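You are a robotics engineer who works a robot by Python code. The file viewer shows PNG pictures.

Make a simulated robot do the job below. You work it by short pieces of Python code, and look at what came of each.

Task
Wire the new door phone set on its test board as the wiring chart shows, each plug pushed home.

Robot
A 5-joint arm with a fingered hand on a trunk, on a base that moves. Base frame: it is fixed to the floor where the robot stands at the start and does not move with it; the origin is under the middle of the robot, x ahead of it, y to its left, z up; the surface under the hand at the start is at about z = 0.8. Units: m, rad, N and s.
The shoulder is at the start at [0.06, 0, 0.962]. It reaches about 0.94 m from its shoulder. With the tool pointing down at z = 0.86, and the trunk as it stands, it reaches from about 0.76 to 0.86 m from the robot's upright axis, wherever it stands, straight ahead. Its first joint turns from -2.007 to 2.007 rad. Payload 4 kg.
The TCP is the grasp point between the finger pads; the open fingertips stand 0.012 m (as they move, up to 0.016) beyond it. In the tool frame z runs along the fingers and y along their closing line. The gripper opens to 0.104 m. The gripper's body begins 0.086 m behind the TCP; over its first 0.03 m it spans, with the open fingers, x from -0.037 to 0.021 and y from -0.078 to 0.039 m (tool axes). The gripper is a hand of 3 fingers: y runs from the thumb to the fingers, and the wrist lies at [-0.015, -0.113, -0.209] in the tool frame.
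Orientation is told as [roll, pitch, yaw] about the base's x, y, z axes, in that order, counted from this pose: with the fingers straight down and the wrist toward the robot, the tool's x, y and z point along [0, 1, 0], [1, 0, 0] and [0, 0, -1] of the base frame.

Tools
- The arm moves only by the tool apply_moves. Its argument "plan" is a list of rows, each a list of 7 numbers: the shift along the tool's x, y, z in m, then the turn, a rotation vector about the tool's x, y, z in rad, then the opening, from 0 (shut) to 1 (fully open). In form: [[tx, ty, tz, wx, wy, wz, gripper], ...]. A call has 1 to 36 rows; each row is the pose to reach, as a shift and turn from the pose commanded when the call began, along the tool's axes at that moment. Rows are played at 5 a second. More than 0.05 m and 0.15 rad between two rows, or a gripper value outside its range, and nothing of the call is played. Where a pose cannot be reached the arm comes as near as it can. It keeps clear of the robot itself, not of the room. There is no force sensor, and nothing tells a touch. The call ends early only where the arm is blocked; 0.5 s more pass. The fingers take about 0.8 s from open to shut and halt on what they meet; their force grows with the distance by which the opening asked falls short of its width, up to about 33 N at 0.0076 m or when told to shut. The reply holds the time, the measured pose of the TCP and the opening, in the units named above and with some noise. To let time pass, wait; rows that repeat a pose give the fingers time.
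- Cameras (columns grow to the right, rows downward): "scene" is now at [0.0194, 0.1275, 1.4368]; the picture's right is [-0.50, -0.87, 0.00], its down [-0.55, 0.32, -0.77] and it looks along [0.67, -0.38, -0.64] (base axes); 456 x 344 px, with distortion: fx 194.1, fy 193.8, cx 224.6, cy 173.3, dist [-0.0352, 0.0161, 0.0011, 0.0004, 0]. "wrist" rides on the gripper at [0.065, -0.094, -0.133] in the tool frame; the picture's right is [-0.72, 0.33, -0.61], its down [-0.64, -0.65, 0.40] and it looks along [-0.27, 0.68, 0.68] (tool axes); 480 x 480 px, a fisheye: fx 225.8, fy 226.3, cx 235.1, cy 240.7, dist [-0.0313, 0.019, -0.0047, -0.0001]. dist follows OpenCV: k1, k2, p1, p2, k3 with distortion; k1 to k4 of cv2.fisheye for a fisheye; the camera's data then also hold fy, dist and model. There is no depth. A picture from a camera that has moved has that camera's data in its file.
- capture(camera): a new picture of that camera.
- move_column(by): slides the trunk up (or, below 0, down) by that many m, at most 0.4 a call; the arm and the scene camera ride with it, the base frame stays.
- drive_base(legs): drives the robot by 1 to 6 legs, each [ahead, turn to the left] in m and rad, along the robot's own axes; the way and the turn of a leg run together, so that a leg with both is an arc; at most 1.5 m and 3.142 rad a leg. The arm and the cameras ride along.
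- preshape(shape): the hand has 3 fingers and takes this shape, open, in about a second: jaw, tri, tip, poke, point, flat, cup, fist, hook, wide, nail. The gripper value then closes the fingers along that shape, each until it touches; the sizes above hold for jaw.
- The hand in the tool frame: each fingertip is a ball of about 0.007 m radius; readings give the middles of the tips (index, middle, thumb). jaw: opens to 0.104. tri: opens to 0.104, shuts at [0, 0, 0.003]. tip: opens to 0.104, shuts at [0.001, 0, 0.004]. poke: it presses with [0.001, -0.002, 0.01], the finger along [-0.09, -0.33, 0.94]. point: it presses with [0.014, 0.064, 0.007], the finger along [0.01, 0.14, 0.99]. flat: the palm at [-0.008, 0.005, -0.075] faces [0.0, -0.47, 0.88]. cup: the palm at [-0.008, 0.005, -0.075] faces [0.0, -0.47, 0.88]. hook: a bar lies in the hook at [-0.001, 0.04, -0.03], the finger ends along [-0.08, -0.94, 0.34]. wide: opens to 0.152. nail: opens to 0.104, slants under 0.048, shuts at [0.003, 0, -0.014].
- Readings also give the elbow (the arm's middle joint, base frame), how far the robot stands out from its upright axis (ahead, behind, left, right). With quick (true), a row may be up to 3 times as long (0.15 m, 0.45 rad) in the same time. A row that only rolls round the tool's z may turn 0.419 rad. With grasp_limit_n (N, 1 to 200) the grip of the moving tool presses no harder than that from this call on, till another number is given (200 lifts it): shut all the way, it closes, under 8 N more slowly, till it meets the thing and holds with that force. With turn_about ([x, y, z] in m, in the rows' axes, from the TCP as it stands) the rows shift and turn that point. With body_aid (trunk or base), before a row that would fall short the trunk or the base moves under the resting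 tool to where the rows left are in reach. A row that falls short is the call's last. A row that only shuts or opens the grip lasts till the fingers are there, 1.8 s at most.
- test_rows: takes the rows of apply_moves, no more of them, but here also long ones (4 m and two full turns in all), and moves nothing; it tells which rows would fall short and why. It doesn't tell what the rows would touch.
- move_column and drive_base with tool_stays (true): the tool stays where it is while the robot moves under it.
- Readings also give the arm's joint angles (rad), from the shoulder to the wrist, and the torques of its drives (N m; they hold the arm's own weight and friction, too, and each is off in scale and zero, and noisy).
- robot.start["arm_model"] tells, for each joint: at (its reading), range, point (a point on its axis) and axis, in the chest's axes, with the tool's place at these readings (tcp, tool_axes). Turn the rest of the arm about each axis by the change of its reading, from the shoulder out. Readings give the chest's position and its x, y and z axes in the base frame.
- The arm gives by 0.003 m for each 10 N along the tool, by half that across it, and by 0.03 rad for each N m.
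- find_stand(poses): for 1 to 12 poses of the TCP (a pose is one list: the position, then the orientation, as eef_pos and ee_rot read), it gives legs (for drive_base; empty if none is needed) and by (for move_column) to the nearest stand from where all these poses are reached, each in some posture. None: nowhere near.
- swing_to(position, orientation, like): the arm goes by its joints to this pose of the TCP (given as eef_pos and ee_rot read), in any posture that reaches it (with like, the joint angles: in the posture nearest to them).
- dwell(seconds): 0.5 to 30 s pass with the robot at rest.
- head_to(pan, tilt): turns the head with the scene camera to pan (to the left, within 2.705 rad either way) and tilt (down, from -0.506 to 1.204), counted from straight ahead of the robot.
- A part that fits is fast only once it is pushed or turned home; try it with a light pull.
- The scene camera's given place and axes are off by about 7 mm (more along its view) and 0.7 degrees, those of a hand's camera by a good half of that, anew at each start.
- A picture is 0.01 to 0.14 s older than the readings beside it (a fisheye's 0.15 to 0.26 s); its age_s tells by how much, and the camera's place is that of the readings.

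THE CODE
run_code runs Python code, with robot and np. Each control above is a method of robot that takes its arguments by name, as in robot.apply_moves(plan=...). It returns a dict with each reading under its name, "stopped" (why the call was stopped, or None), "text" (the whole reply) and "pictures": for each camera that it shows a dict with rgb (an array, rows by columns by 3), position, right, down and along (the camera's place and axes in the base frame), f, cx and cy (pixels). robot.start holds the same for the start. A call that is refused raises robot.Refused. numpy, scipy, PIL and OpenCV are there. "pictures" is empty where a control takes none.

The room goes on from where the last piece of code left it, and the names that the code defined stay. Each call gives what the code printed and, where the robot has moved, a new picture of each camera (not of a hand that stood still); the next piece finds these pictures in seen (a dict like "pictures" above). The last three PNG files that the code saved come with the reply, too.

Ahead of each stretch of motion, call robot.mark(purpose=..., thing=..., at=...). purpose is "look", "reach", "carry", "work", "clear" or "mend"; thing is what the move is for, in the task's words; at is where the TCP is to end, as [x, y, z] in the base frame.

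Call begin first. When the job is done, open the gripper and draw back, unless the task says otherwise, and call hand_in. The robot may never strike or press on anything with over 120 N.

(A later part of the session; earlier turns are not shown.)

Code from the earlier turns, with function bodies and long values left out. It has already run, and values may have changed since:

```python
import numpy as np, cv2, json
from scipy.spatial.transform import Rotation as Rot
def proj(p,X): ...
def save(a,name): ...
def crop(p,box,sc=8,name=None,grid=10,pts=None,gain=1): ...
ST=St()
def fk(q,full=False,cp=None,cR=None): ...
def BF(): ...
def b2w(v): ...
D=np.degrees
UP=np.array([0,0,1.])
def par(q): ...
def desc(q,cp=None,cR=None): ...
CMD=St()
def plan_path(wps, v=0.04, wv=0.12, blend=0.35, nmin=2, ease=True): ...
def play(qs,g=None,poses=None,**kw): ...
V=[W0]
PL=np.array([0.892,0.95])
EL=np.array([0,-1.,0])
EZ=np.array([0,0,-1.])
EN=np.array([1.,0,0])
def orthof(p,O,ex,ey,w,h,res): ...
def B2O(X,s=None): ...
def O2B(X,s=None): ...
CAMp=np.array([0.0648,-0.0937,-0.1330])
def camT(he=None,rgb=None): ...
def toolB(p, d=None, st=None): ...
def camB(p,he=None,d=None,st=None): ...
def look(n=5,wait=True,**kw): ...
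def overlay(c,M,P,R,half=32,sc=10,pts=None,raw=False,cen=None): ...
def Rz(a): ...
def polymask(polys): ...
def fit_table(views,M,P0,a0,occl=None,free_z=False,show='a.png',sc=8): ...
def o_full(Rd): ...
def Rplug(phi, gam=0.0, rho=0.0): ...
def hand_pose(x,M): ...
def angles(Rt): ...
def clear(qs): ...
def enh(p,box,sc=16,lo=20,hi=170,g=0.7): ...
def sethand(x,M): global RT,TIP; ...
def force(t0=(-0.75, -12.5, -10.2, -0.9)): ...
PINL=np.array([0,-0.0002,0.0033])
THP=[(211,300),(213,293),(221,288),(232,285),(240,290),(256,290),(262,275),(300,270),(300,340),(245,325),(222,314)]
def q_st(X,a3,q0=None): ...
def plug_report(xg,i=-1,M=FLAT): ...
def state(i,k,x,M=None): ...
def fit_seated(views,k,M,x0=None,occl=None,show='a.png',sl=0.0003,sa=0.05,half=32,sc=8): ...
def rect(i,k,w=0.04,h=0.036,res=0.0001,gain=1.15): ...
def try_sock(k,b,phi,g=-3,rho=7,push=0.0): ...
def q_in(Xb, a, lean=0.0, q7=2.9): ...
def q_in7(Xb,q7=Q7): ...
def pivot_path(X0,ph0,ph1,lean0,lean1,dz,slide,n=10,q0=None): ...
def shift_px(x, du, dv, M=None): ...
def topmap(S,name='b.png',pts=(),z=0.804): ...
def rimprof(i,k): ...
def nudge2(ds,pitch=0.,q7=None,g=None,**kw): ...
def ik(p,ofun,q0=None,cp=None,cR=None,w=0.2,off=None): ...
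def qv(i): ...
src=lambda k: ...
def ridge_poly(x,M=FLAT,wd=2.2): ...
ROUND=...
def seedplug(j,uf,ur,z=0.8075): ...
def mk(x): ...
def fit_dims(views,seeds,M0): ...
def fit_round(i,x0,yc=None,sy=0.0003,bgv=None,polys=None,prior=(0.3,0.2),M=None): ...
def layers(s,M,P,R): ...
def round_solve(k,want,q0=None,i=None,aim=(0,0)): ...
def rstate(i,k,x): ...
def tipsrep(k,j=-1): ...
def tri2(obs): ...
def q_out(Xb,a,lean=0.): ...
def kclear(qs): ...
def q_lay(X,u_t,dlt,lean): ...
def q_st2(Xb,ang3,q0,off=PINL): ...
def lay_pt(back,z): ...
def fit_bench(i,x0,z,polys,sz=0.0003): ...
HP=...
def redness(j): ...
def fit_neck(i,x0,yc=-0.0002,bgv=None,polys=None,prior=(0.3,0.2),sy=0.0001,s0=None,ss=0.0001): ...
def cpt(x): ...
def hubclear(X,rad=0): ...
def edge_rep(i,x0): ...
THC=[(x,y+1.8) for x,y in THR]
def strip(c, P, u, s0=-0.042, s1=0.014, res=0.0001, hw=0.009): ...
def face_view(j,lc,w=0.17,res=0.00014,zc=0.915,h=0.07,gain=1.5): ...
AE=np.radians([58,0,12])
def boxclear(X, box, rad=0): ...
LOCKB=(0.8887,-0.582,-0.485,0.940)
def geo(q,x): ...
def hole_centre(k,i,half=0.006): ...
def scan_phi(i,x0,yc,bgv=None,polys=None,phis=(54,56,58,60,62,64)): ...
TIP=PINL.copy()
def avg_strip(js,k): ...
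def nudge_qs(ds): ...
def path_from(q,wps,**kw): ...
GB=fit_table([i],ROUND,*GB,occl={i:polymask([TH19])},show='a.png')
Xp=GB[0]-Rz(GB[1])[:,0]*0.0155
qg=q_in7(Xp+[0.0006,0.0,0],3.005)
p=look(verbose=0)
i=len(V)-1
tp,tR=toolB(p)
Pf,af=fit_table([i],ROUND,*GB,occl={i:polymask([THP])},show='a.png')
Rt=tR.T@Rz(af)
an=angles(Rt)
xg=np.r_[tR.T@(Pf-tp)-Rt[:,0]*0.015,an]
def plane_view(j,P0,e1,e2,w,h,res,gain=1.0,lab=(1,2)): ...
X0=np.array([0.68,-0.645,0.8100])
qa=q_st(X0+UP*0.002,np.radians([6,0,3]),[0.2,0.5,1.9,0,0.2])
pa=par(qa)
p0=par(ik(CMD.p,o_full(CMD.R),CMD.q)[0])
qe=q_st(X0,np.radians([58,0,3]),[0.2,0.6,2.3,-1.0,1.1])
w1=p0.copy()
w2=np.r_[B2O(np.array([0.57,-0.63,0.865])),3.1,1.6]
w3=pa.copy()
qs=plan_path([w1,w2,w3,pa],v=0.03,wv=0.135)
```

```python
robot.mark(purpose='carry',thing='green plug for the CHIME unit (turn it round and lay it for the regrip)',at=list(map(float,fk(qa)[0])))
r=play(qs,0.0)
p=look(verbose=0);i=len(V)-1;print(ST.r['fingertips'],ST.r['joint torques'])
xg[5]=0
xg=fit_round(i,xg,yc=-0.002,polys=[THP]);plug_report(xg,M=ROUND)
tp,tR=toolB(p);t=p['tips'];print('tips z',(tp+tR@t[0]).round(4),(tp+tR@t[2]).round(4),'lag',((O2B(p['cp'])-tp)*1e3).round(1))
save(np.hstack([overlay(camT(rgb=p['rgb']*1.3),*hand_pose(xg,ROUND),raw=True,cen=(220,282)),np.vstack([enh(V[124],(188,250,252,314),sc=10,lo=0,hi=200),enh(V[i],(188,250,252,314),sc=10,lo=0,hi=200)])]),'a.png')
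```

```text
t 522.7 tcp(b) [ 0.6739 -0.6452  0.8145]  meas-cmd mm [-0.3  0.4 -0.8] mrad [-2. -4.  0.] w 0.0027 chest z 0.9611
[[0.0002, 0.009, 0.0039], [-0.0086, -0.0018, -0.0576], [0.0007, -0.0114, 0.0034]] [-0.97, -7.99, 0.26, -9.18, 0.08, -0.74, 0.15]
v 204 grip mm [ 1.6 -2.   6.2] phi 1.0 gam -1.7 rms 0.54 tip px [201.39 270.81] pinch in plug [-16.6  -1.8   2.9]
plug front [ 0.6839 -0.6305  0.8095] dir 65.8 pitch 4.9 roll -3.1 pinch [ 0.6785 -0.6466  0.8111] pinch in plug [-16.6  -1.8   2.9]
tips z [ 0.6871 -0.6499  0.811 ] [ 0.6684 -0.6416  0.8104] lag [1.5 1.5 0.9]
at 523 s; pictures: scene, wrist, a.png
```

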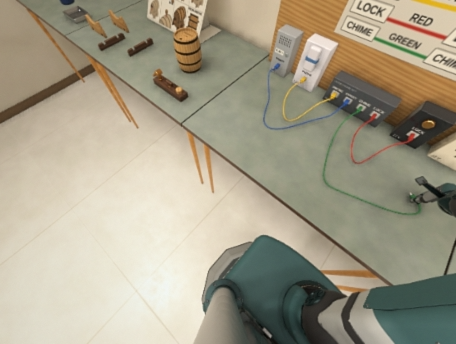

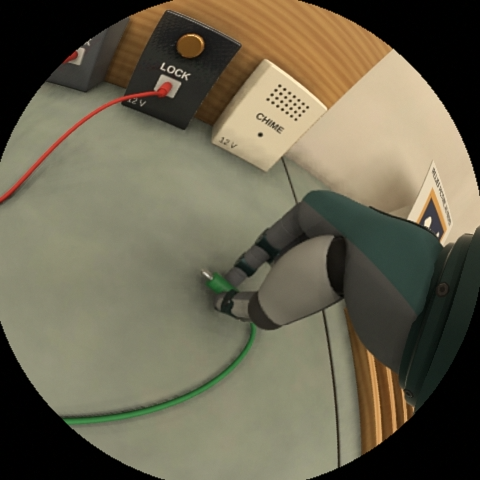

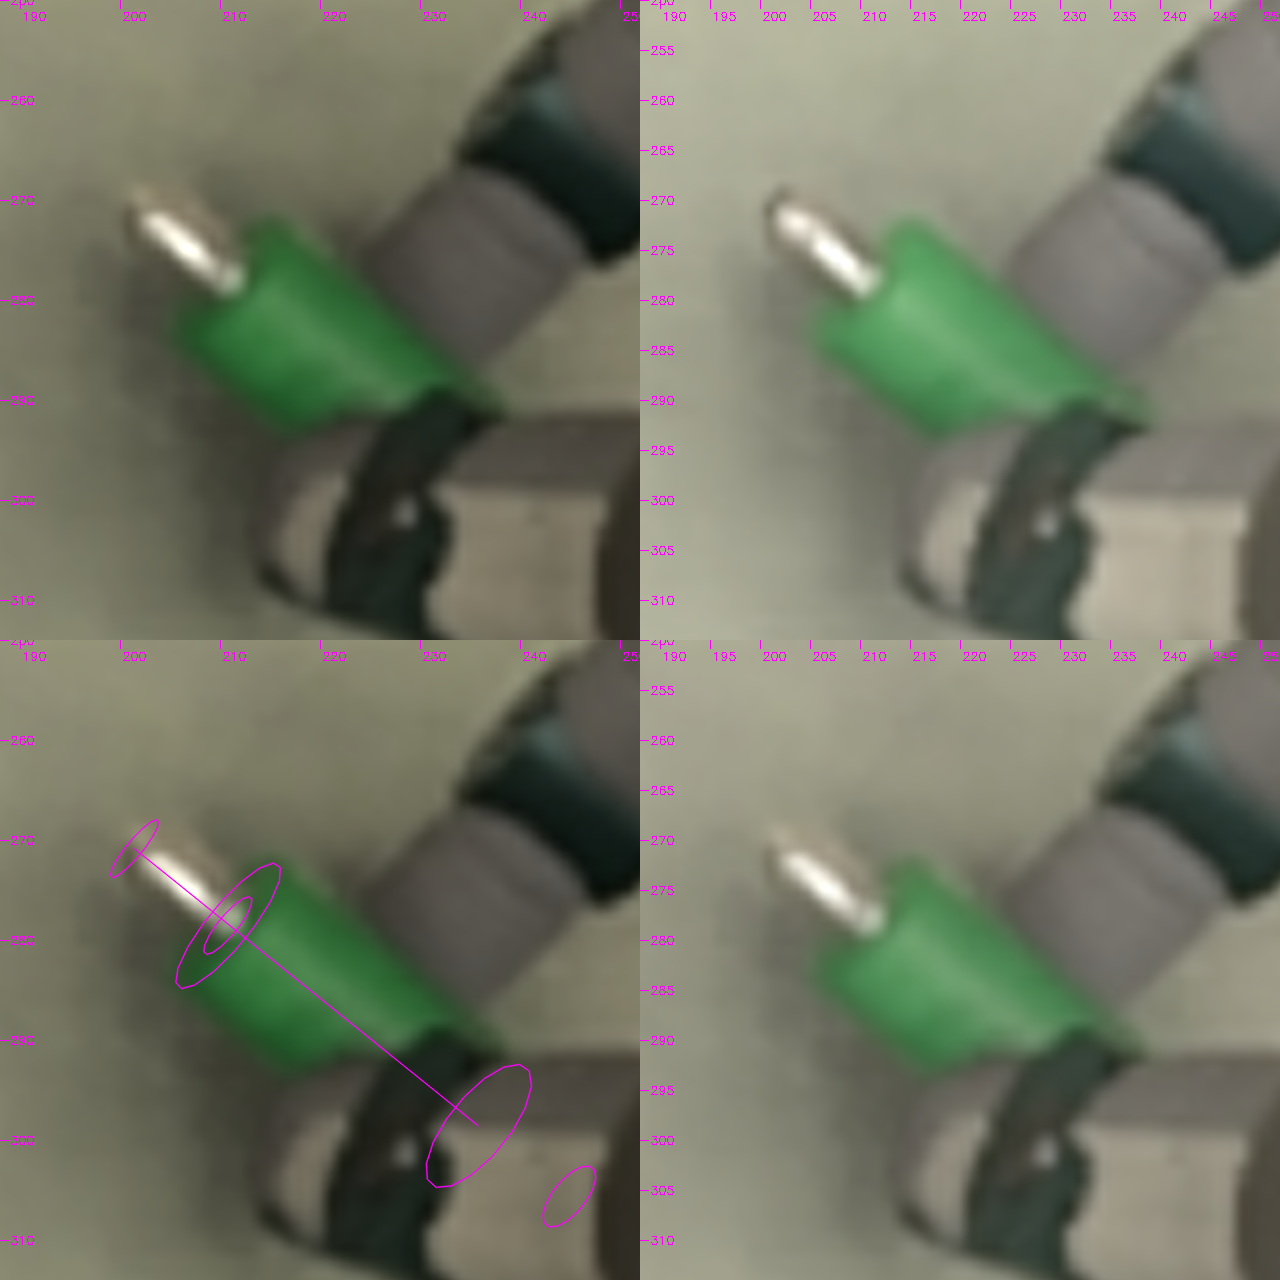

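```python
X0[2]=0.8096
qs=[q_st(X0,np.radians([7,0,3]),qa)]+pivot_path(X0,np.radians(7),np.radians(59),np.radians(3),np.radians(3),-0.0004,0.004,n=13,q0=qa)
Rs_=[CMD.R]+[fk(q)[1] for q in qs];st=[np.linalg.norm(Rot.from_matrix(a.T@b).as_rotvec()) for a,b in zip(Rs_[:-1],Rs_[1:])];print(np.round(st,3));clear(qs)
assert max(st)<0.148
robot.mark(purpose='work',thing='green plug for the CHIME unit (regrip on the bench)',at=list(map(float,fk(qs[-1])[0])))
r=play(qs,0.0,grasp_limit_n=1.5);qg=qs[-1]
p=look(verbose=0);i=len(V)-1;print(ST.r['fingertips'],ST.r['joint torques'])
xb=fit_bench(i,np.r_[0,-0.0015,0.005,np.radians(58),0.0],0.8076,[THC]);plug_report(xb,M=ROUND)
tp,tR=toolB(p);t=p['tips'];print('tips',(tp+tR@t[0]).round(4),(tp+tR@t[2]).round(4),'lag',((O2B(p['cp'])-tp)*1e3).round(1))
save(np.hstack([overlay(camT(rgb=p['rgb']*1.3),*hand_pose(xb,ROUND),raw=True,cen=(220,282)),np.vstack([enh(V[125],(188,250,252,314),sc=10,lo=0,hi=200),enh(V[126],(188,250,252,314),sc=10,lo=0,hi=200)])]),'a.png')
```

```text
[0.028 0.06  0.118 0.113 0.108 0.102 0.098 0.093 0.089 0.086 0.084 0.082
 0.08  0.039]
over bench mm [1. 1. 1. 1. 1. 1. 1. 2. 2. 2. 3. 3. 4. 4.] to face mm [172. 173. 177. 183. 187. 190. 192. 193. 194. 195. 195. 196. 196. 196.]
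t 526.4 tcp(b) [ 0.6728 -0.649   0.8117]  meas-cmd mm [-0.6  1.1  0.8] mrad [ 1. -3. -0.] w 0.0046 chest z 0.9610
[[0.0013, 0.0099, 0.0054], [-0.0089, -0.0035, -0.0508], [0.0008, -0.0123, 0.0034]] [-0.65, -6.98, 0.52, -3.44, 0.04, -0.34, -0.04]
v 205 grip mm [-0.3 -2.4  6.6] phi 58.7 gam 4.9 rms 0.33 tip px [199.88 291.29] pinch in plug [-17.8  -2.    2. ]
plug front [ 0.6939 -0.6377  0.8076] dir 29.4 pitch -0.0 roll -3.5 pinch [ 0.6793 -0.648   0.8097] pinch in plug [-17.8  -2.    2. ]
tips [ 0.6857 -0.6562  0.8103] [ 0.6748 -0.6368  0.8096] lag [ 2.3 -0.6 -0.5]
at 527 s; pictures: scene, wrist, a.png
```

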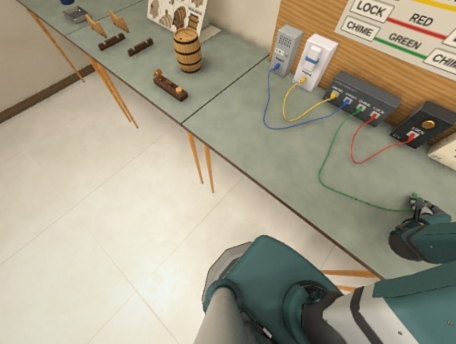

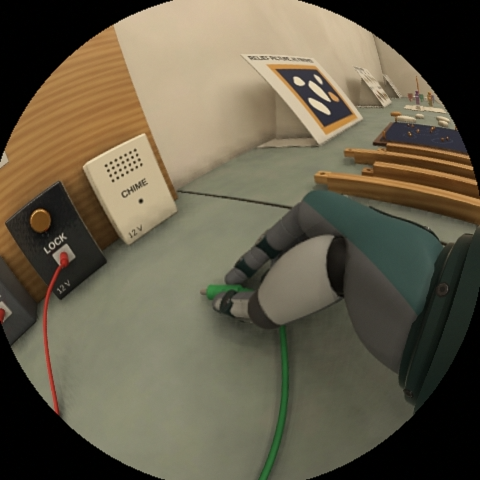

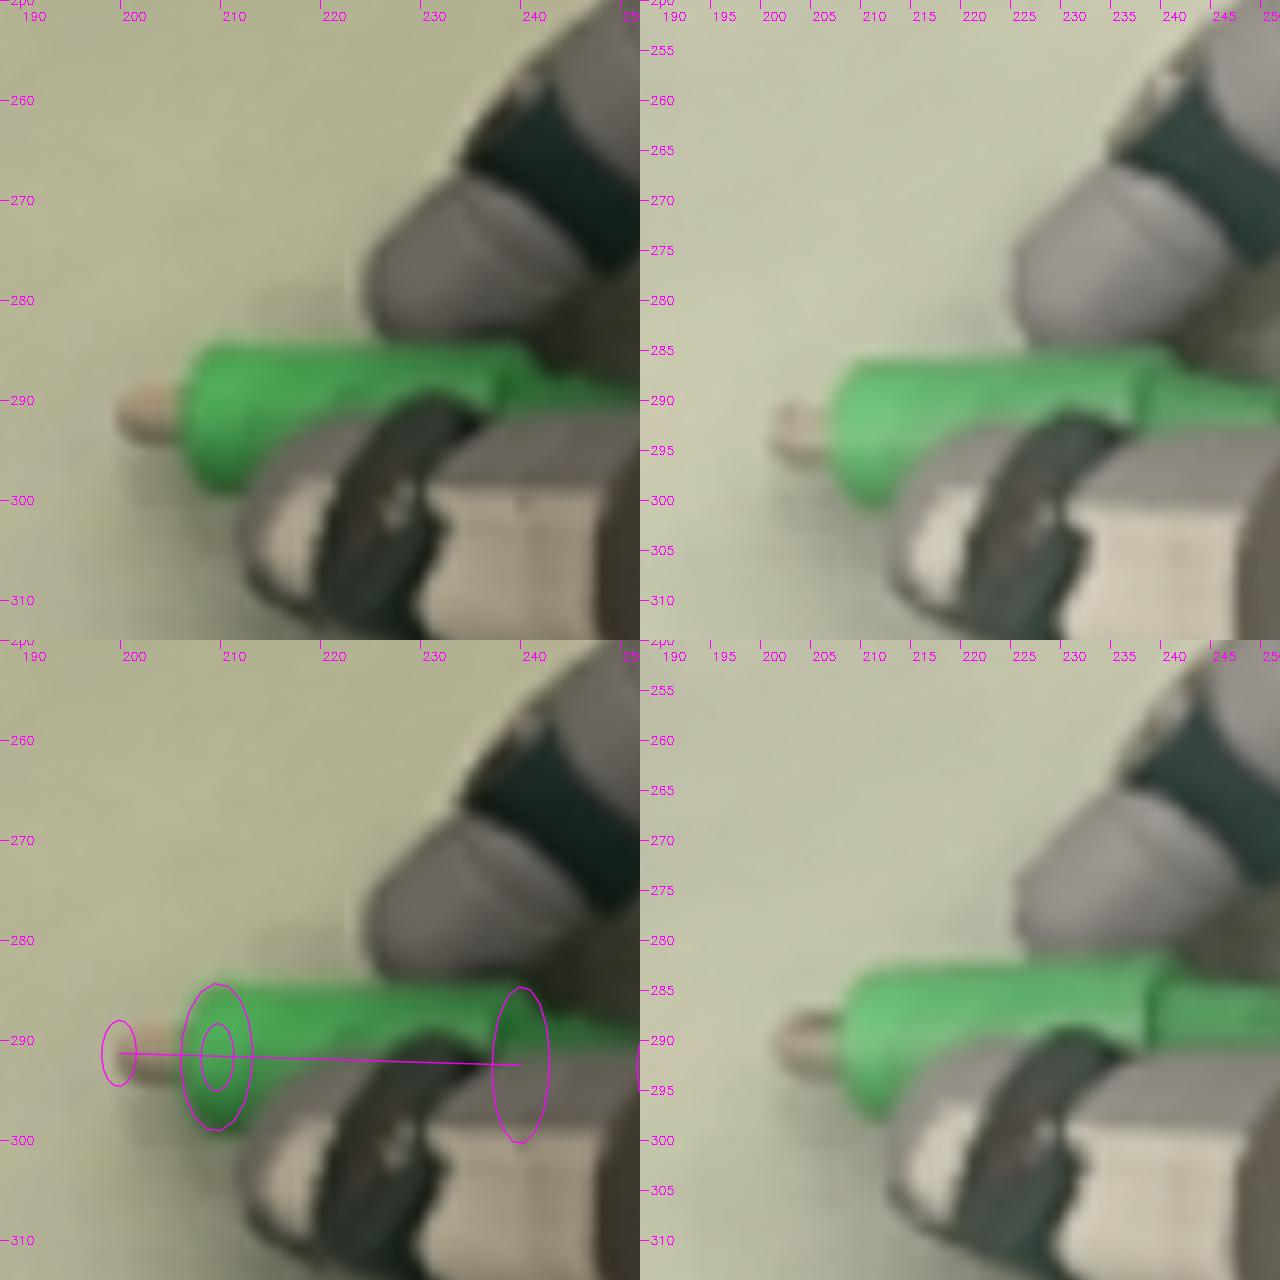

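```python
Xe=O2B(CMD.p+CMD.R@PINL);print(Xe)
AB=np.radians([58,0,1.5])
q2=q_st(Xe+UP*(-0.0022),AB,qg)
r=play([q_st(Xe+UP*(-0.0015),np.radians([58.5,0,2]),qg),q2],0.0);qg=q2
p=look(verbose=0,wait=False);i=len(V)-1;print(ST.r['fingertips'],ST.r['joint torques'])
xb=fit_bench(i,xb,0.8076,[THC]);plug_report(xb,M=ROUND)
tp,tR=toolB(p);t=p['tips'];print('tips',(tp+tR@t[0]).round(4),(tp+tR@t[2]).round(4),'lag',((O2B(p['cp'])-tp)*1e3).round(1))
save(overlay(camT(rgb=p['rgb']*1.3),*hand_pose(xb,ROUND),raw=True,cen=(220,282)),'a.png')
xg=xb.copy();xg[:3]+=Rplug(xb[3])[:,2]*0.0012;xg[4]=0;xg[1]=-0.002;CP=cpt(xg);sethand(xg,ROUND);print(CP)
CHIMEB=(0.8887,-0.722,-0.625,0.940)
for XE in (np.array([0.899,-0.6283,0.949]),):
    qE=q_st2(XE,AE,qg,off=CP);print(desc(qE));geo(qE,xg)
    P,R=fk(qE);X=O2B(P+HP@R.T);print(np.c_[X.round(3),(boxclear(X,CHIMEB)*1e3).round(0),(boxclear(X,LOCKB)*1e3).round(0)])
```

```text
[ 0.68166513 -0.64855029  0.8092    ]
t 527.4 tcp(b) [ 0.6726 -0.649   0.8118]  meas-cmd mm [-0.9  1.1  3. ] mrad [ 3. -8. -0.] w 0.0046 chest z 0.9611
[[0.0013, 0.0099, 0.0054], [-0.0094, -0.0039, -0.0506], [0.0008, -0.0123, 0.0034]] [-0.88, -5.85, 0.36, -3.22, 0.1, -0.24, -0.08]
v 206 grip mm [-0.8 -1.1  8.1] phi 58.2 gam 6.0 rms 0.31 tip px [199.7  291.15] pinch in plug [-18.8  -0.5   3.2]
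plug front [ 0.6964 -0.6375  0.8076] dir 30.4 pitch -0.0 roll -2.3 pinch [ 0.6803 -0.6473  0.8108] pinch in plug [-18.8  -0.5   3.2]
tips [ 0.6868 -0.6555  0.8112] [ 0.6758 -0.6361  0.811 ] lag [ 1.4 -1.2 -3.8]
[-0.00169656 -0.002       0.00435171]
q [ 0.17  0.55  1.74 -0.42  1.05] tcp [ 0.892 -0.634  0.953] tilt 58.0 ytilt 12.0 ydir -56.8 wrist [ 0.665 -0.625  1.025] elbow [ 0.379 -0.566  1.23 ] cam [ 0.762 -0.578  1.056]
  tip [ 0.9223 -0.6127  0.9489]
  front [ 0.9145 -0.6179  0.9489]
  pinch [ 0.899  -0.6283  0.949 ]
  back [ 0.8928 -0.6325  0.949 ]
  boot [ 0.8843 -0.6382  0.9491]
  index [ 0.9073 -0.6362  0.9534]
  middle [ 0.8533 -0.6511  0.9707]
  thumb [ 0.8935 -0.6192  0.9494]
[[  0.91   -0.643   0.955  15.     63.   ]
 [  0.911  -0.635   0.949   9.     54.   ]
 [  0.888  -0.612   0.947  15.     31.   ]
 [  0.884  -0.675   0.959  20.     95.   ]
 [  0.885  -0.684   0.973  33.    108.   ]
 [  0.848  -0.705   0.979  57.    136.   ]
 [  0.866  -0.682   1.023  86.    132.   ]
 [  0.815  -0.712   0.996  92.    159.   ]
 [  0.832  -0.69    1.037 112.    156.   ]
 [  0.794  -0.643   0.958  96.    114.   ]
 [  0.885  -0.658   1.002  62.     98.   ]
 [  0.914  -0.65    0.956  16.     70.   ]
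 [  0.885  -0.609   0.946  18.     27.   ]
 [  0.909  -0.659   0.966  26.     82.   ]]
at 527 s; pictures: scene, wrist, a.png
```

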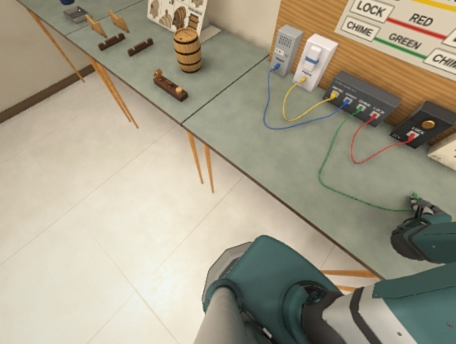

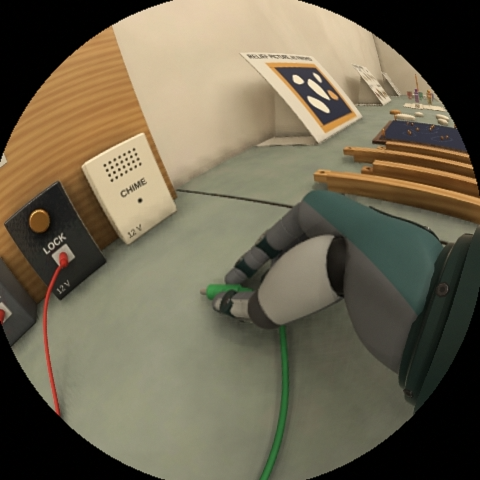

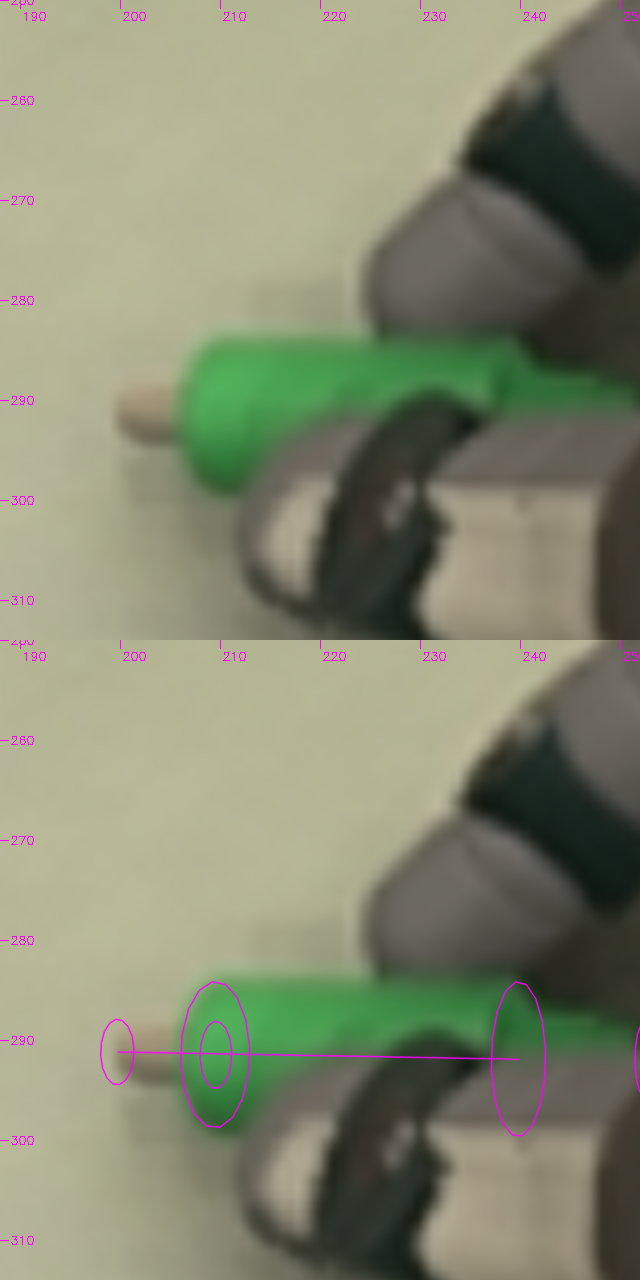

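```python
u=Rz(np.radians(30))[:,0]
X2=Xe+u*0.0004+UP*(-0.0016);AB=np.radians([58,0,0.5]);q2=q_st(X2,AB,qg);qg=q2
r=play([q2,q2,q2],[0.14,0.13,0.0],grasp_limit_n=9)
p=look(verbose=0,wait=True);i=len(V)-1;print(ST.r['fingertips'],ST.r['joint torques'])
xb=fit_bench(i,np.r_[0.001,-0.002,0.006,np.radians(58),0.0],0.8076,[THC]);plug_report(xb,M=ROUND)
tp,tR=toolB(p);t=p['tips'];print('tips',(tp+tR@t[0]).round(4),(tp+tR@t[2]).round(4),'lag',((O2B(p['cp'])-tp)*1e3).round(1))
x_=edge_rep(i,xb)
save(np.hstack([overlay(camT(rgb=p['rgb']*1.3),*hand_pose(xb,ROUND),raw=True,cen=(220,282)),np.vstack([enh(V[177],(188,250,252,314),sc=10,lo=0,hi=200),enh(V[189],(188,250,252,314),sc=10,lo=0,hi=200)])]),'a.png')
```

```text
t 529.0 tcp(b) [ 0.6725 -0.6485  0.8095]  meas-cmd mm [-1.3  1.4  0.1] mrad [ 3. -2. -1.] w 0.0057 chest z 0.9610
[[0.0014, 0.009, 0.0043], [-0.0091, -0.0018, -0.0521], [0.0023, -0.0133, 0.0032]] [-0.65, -7.07, 0.2, -4.45, 0.13, -0.5, -0.02]
v 207 grip mm [ 1.  -3.   4.9] phi 58.0 gam 6.0 rms 0.33 tip px [199.   290.68] pinch in plug [-17.2  -2.6  -0. ]
plug front [ 0.6939 -0.6371  0.8076] dir 29.9 pitch -0.0 roll -0.7 pinch [ 0.6803 -0.6479  0.8076] pinch in plug [-17.2  -2.6  -0. ]
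tips [ 0.6855 -0.6557  0.8084] [ 0.676  -0.6354  0.8095] lag [ 1.7 -0.4 -0. ]
v 207 grip mm [ 0.5 -2.2  6.3] phi 58.7 gam 6.2 rms 0.32 tip px [199.2  290.95] pinch in plug [-18.   -1.6   1.1]
plug front [ 0.695  -0.6375  0.8062] dir 30.0 pitch -0.8 roll -0.6 pinch [ 0.6803 -0.6479  0.8076] pinch in plug [-18.   -1.6   1.1]
axis at pinch [ 0.6795 -0.6465  0.8065] index [ 0.6855 -0.6557  0.8084] thumb [ 0.676  -0.6354  0.8095] offset 2.5 lag [ 1.7 -0.4 -0. ]
at 529 s; pictures: scene, wrist, a.png
```

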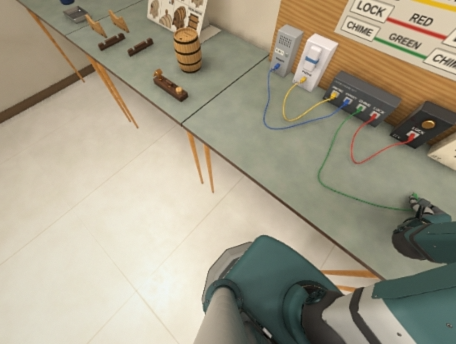

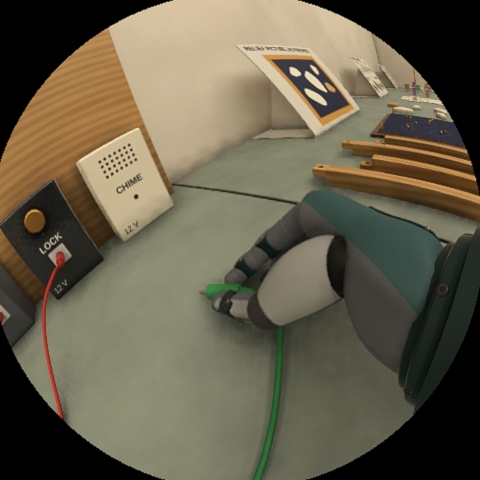

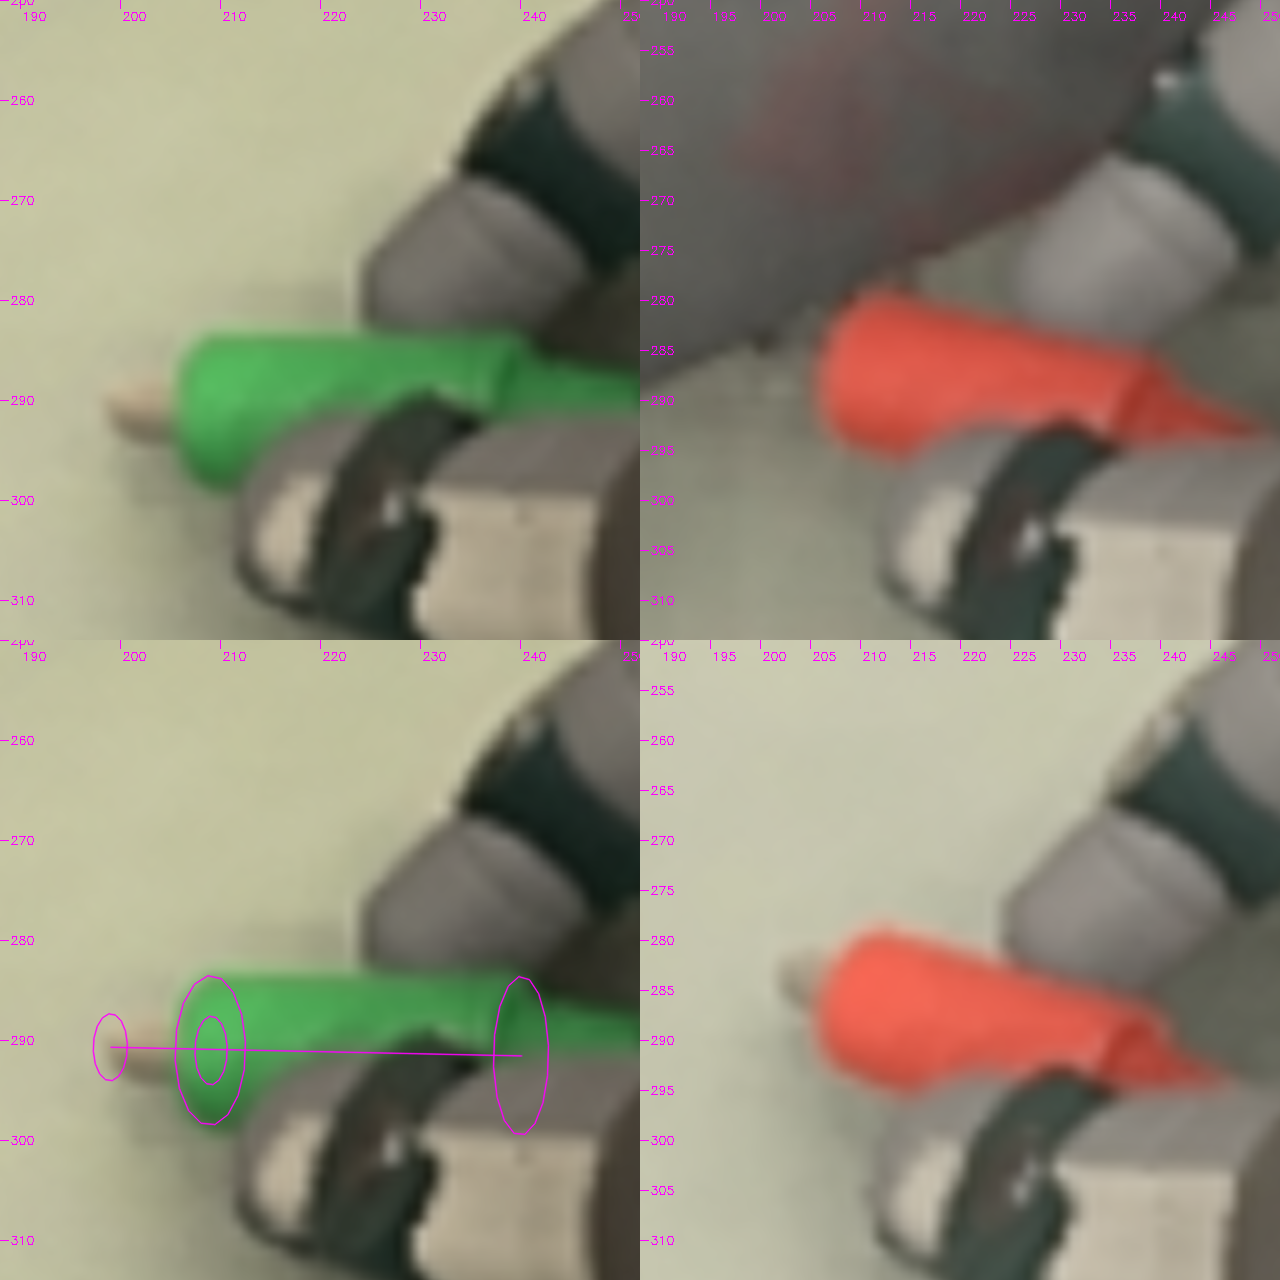

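```python
xg=x_.copy();sethand(xg,ROUND)
MID=np.array([0.0014,-0.002,0.0036])
XE=np.array([0.899,-0.6280,0.9497]);qE=q_st2(XE,AE,qg,off=MID);print(desc(qE));geo(qE,xg)
p0=par(ik(CMD.p,o_full(CMD.R),CMD.q)[0]);pe=par(qE)
w1=p0.copy();w1[:3]+=b2w(np.array([0.004,0.0,0.035]))
w2=pe.copy();w2[:3]+=b2w(np.array([-0.065,-0.006,0.006]))
w3=pe.copy();w3[:3]+=b2w(np.array([-0.004,-0.001,0.008]))
qs=plan_path([w1,w2,w3,pe],v=0.024,wv=0.12,blend=0.3);print(len(qs))
for q in qs:
    P,R=fk(q);_,Pt,Rt=hand_pose(xg,ROUND);t=V[-1]['tips'];X=O2B(P+HP@R.T);C=O2B(P+R@CAMp);bc=lambda v,r_:boxclear(O2B(P+R@v),CHIMEB,r_)[0]
    print(O2B(P).round(3),'tip %.0f front %.0f back %.0f index %.0f thumb %.0f hand %.0f lock %.0f cam %.0f'%tuple(1e3*v for v in(bc(TIP,0.003),bc(Pt,0.006),bc(Pt-Rt[:,0]*0.026,0.006),bc(t[0],0.007),bc(t[2],0.008),boxclear(X[3:11],CHIMEB).min(),boxclear(X,LOCKB).min(),0.947-C[0]-0.025)))
```

```text
q [ 0.17  0.56  1.74 -0.43  1.05] tcp [ 0.891 -0.634  0.951] tilt 58.0 ytilt 12.0 ydir -56.8 wrist [ 0.664 -0.626  1.023] elbow [ 0.38  -0.566  1.23 ] cam [ 0.761 -0.578  1.054]
  tip [ 0.9194 -0.6117  0.9467]
  front [ 0.9122 -0.6177  0.947 ]
  pinch [ 0.8984 -0.6292  0.9476]
  back [ 0.8921 -0.6344  0.9479]
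  boot [ 0.8842 -0.6409  0.9483]
  index [ 0.9055 -0.6367  0.9516]
  middle [ 0.8529 -0.654   0.9699]
  thumb [ 0.8928 -0.6186  0.9483]
14
[ 0.681 -0.65   0.821] tip 180 front 185 back 207 index 193 thumb 202 hand 221 lock 208 cam 351
[ 0.687 -0.649  0.842] tip 174 front 179 back 201 index 187 thumb 196 hand 215 lock 203 cam 346
[ 0.703 -0.648  0.858] tip 158 front 163 back 185 index 171 thumb 180 hand 199 lock 187 cam 332
[ 0.721 -0.647  0.872] tip 140 front 145 back 167 index 153 thumb 162 hand 181 lock 170 cam 317
[ 0.739 -0.645  0.886] tip 123 front 127 back 149 index 135 thumb 145 hand 163 lock 153 cam 301
[ 0.757 -0.644  0.9  ] tip 105 front 109 back 131 index 117 thumb 127 hand 145 lock 136 cam 285
[ 0.775 -0.643  0.914] tip 87 front 92 back 113 index 98 thumb 109 hand 128 lock 120 cam 269
[ 0.793 -0.641  0.927] tip 69 front 74 back 94 index 80 thumb 91 hand 110 lock 104 cam 253
[ 0.812 -0.64   0.94 ] tip 51 front 55 back 76 index 61 thumb 72 hand 92 lock 89 cam 237
[ 0.831 -0.638  0.952] tip 32 front 36 back 57 index 43 thumb 54 hand 74 lock 75 cam 219
[ 0.853 -0.636  0.958] tip 17 front 18 back 37 index 26 thumb 34 hand 55 lock 58 cam 199
[ 0.876 -0.634  0.958] tip 15 front 9 back 17 index 13 thumb 15 hand 36 lock 40 cam 176
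[ 0.893 -0.633  0.957] tip 15 front 9 back 8 index 11 thumb 8 hand 25 lock 31 cam 160
[ 0.897 -0.632  0.951] tip 12 front 4 back 2 index 5 thumb 3 hand 18 lock 28 cam 156
at 529 s; pictures: none, as the robot has not moved
```

```python
robot.mark(purpose='work',thing='green plug for the CHIME unit: centre it in the pinch on the chime\'s top edge',at=list(map(float,fk(qE)[0])))
r=play(qs,0.0)
p=look(verbose=1);i=len(V)-1;print(ST.r['fingertips'],ST.r['joint torques']);TE=np.array(ST.r['joint torques'])[[0,1,3,5]]
x_=edge_rep(i,xg)
def edge_ov(i,x,half=45,sc=7):
    c=camB(V[i]);box=(222-half,288-half,222+half,288+half);im=overlay(camT(rgb=V[i]['rgb']*1.0),*hand_pose(x,ROUND),raw=False,half=half,sc=sc,cen=(222,288))
    for a,b in (((0.8887,-0.625,0.9402),(0.947,-0.625,0.9402)),((0.8887,-0.625,0.9402),(0.8887,-0.68,0.9402)),((0.8887,-0.625,0.9402),(0.8887,-0.625,0.88))):
        for uv in (proj(c,np.linspace(a,b,25))-box[:2])*sc: cv2.circle(im,tuple(np.round(uv).astype(int)),1,(255,0,0),-1)
    return im
save(np.hstack([crop(camT(rgb=p['rgb']),(177,243,267,333),7,grid=10),edge_ov(i,x_)]),'a.png')
```

```text
t 532.7 tcp(b) [ 0.8941 -0.6334  0.95  ]  meas-cmd mm [ 2.8  1.  -0.8] mrad [-3.  3.  2.] w 0.0063 chest z 0.9610
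he [-2.9 -1.4  3.  -1.1  5.   2.5  0.9  1.7  2.6  0. ] +- [0.2 0.1 0.3 0.4 0.4 0.4] planes [0.8888 0.9473] [0.5 0.5] sock z 0.8500 stand 1 [ 0.6  0.6 11.3]
 v 208 1 rms 0.01 d [ 0.5 -0.5 -0.  -0.3 -0.3 -0.1]
[[0.0015, 0.0096, 0.0044], [-0.0083, -0.0029, -0.0564], [0.0023, -0.0133, 0.0032]] [-0.94, -11.35, 0.06, -10.92, 0.12, -1.16, 0.1]
v 208 grip mm [ 0.7 -1.8  6.7] phi 58.8 gam 5.6 rms 0.75 tip px [199.09 290.42] pinch in plug [-18.4  -1.3   1.2]
plug front [ 0.9136 -0.6181  0.9468] dir 39.2 pitch -2.1 roll -12.0 pinch [ 0.9001 -0.6305  0.9489] pinch in plug [-18.4  -1.3   1.2]
axis at pinch [ 0.8994 -0.6297  0.9475] index [ 0.9068 -0.6373  0.9516] thumb [ 0.8937 -0.6188  0.9481] offset 2.5 lag [-0.8  0.2  0.2]
at 533 s; pictures: scene, wrist, a.png
```

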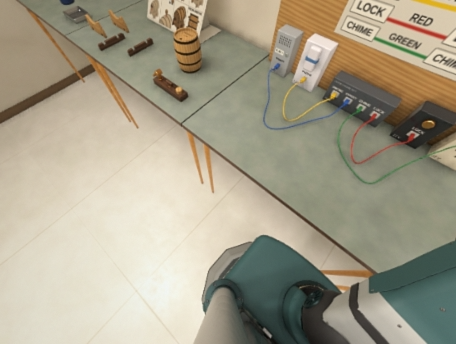

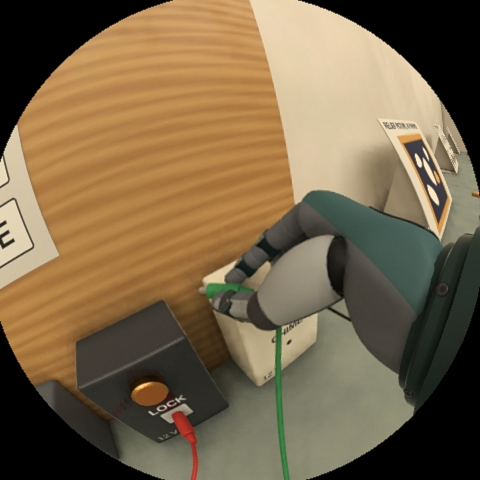

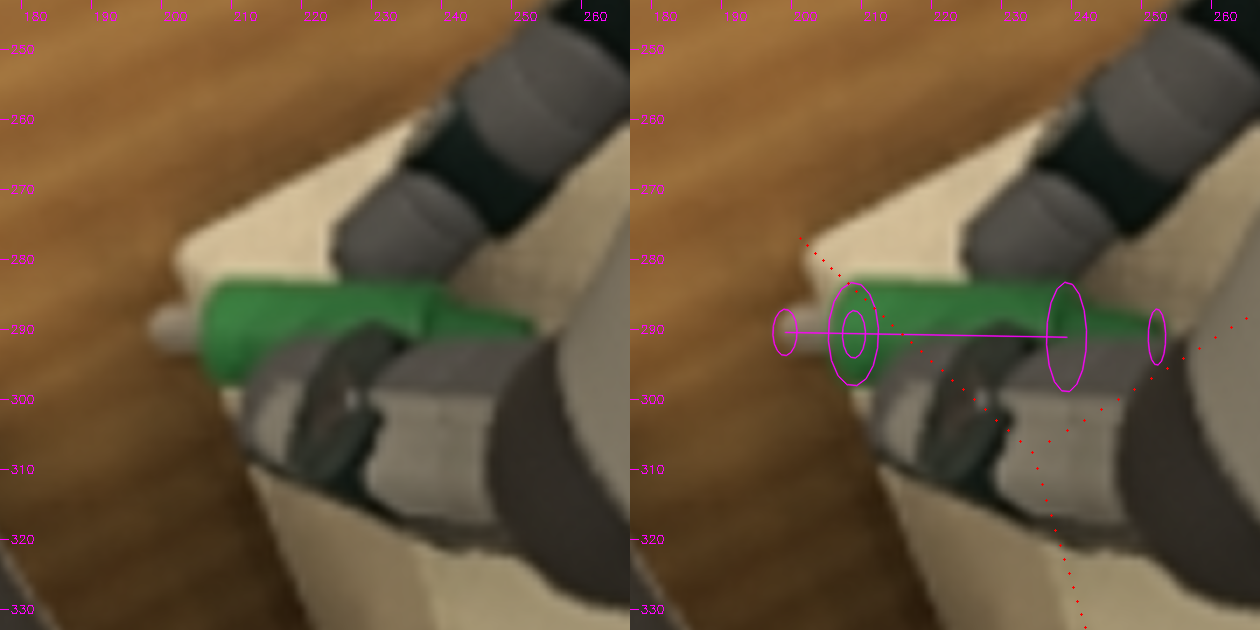

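```python
qs=[q_st2(XE+np.array([0,dl_,dz]),np.radians([ph,0,12]),qE,off=MID) for dl_,dz,ph in ((0.0005,-0.002,58),(0.0005,-0.0047,56),(0.0004,-0.0065,55),(0.0004,-0.0074,58))]
r=play(qs,0.0,grasp_limit_n=2.5)
p=look(verbose=0);i=len(V)-1;print(ST.r['fingertips'],ST.r['joint torques'],force(TE))
xg=edge_rep(i,x_)
save(np.vstack([np.hstack([enh(V[j],(192,258,262,318),sc=9,lo=0,hi=200) for j in js]) for js in ((190,191),(i-1,i))]),'a.png')
```

```text
t 534.6 tcp(b) [ 0.8905 -0.633   0.9462]  meas-cmd mm [-0.8  1.   2.8] mrad [-1. -5.  1.] w 0.0048 chest z 0.9611
[[0.0008, 0.0107, 0.0053], [-0.0081, -0.0036, -0.0531], [0.0027, -0.0127, 0.0031]] [-0.85, -8.2, 0.36, -5.91, 0.09, 0.34, -0.14] [-10.    1.4  -3.8]
v 209 grip mm [ 3.1 -1.   5.8] phi 58.0 gam 6.3 rms 0.67 tip px [197.45 287.7 ] pinch in plug [-18.9  -0.4  -1.3]
plug front [ 0.9129 -0.6167  0.9445] dir 39.9 pitch -1.0 roll -12.3 pinch [ 0.8988 -0.6294  0.9437] pinch in plug [-18.9  -0.4  -1.3]
axis at pinch [ 0.8984 -0.6288  0.9448] index [ 0.9066 -0.6371  0.9456] thumb [ 0.8928 -0.6181  0.9433] offset -0.3 lag [ 0.4 -0.4 -2. ]
at 535 s; pictures: scene, wrist, a.png
```

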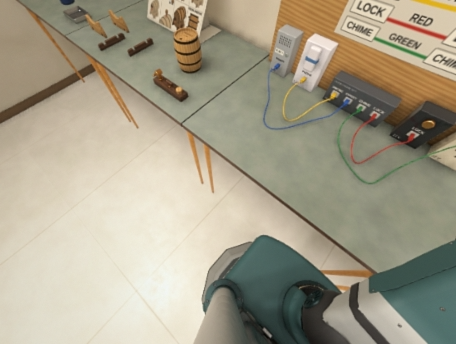

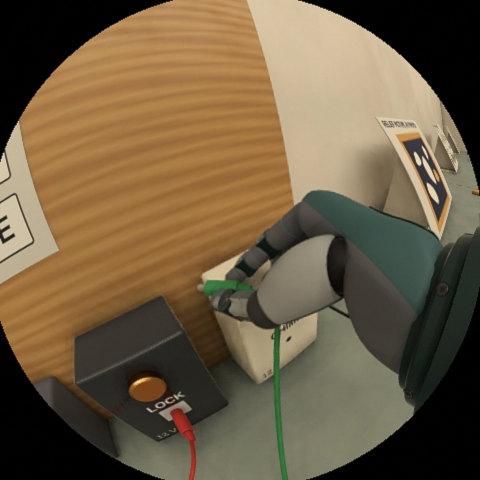

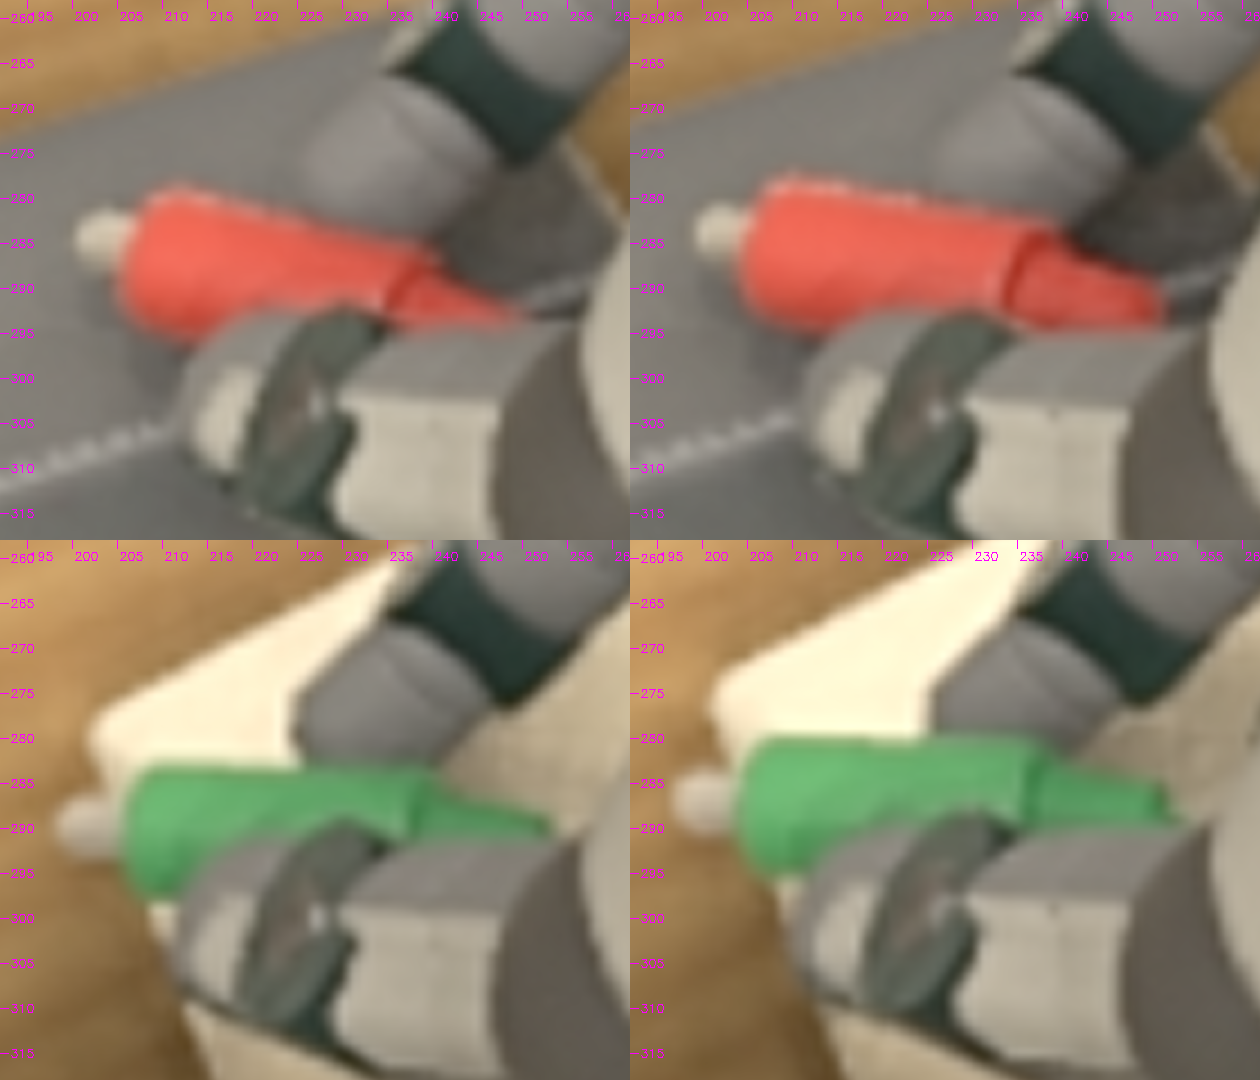

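```python
qs=[q_st2(XE+np.array([0,dl_,dz]),np.radians([ph,0,le]),qE,off=MID) for dl_,dz,ph,le in ((0.0007,-0.0077,57,14),(0.0008,-0.0080,58,15.5))]
r=play(qs,0.0)
p=look(verbose=0);i=len(V)-1;print(ST.r['fingertips'],ST.r['joint torques'],force(TE))
xg=edge_rep(i,xg)
save(np.vstack([np.hstack([enh(V[j],(192,258,262,318),sc=9,lo=0,hi=220) for j in js]) for js in ((191,192),(i-1,i))]),'a.png')
```

```text
t 536.0 tcp(b) [ 0.8907 -0.6339  0.9479]  meas-cmd mm [-0.7 -0.3  5. ] mrad [ 2. -7. -1.] w 0.0054 chest z 0.9610
[[0.0011, 0.0098, 0.0052], [-0.0081, -0.0036, -0.0531], [0.0023, -0.0143, 0.0026]] [-0.39, -8.89, 0.37, -7.05, 0.1, 0.0, -0.19] [-8.   0.5 -3. ]
v 210 grip mm [ 4.3 -2.2  4.2] phi 57.3 gam 5.9 rms 0.66 tip px [196.55 287.1 ] pinch in plug [-18.3  -1.7  -3.2]
plug front [ 0.9111 -0.6158  0.9459] dir 40.3 pitch -0.6 roll -15.9 pinch [ 0.8988 -0.6295  0.9435] pinch in plug [-18.3  -1.7  -3.2]
axis at pinch [ 0.8972 -0.6276  0.9461] index [ 0.906  -0.6362  0.9461] thumb [ 0.8912 -0.6175  0.9419] offset -2.1 lag [ 0.6  0.1 -2.3]
at 536 s; pictures: scene, wrist, a.png
```

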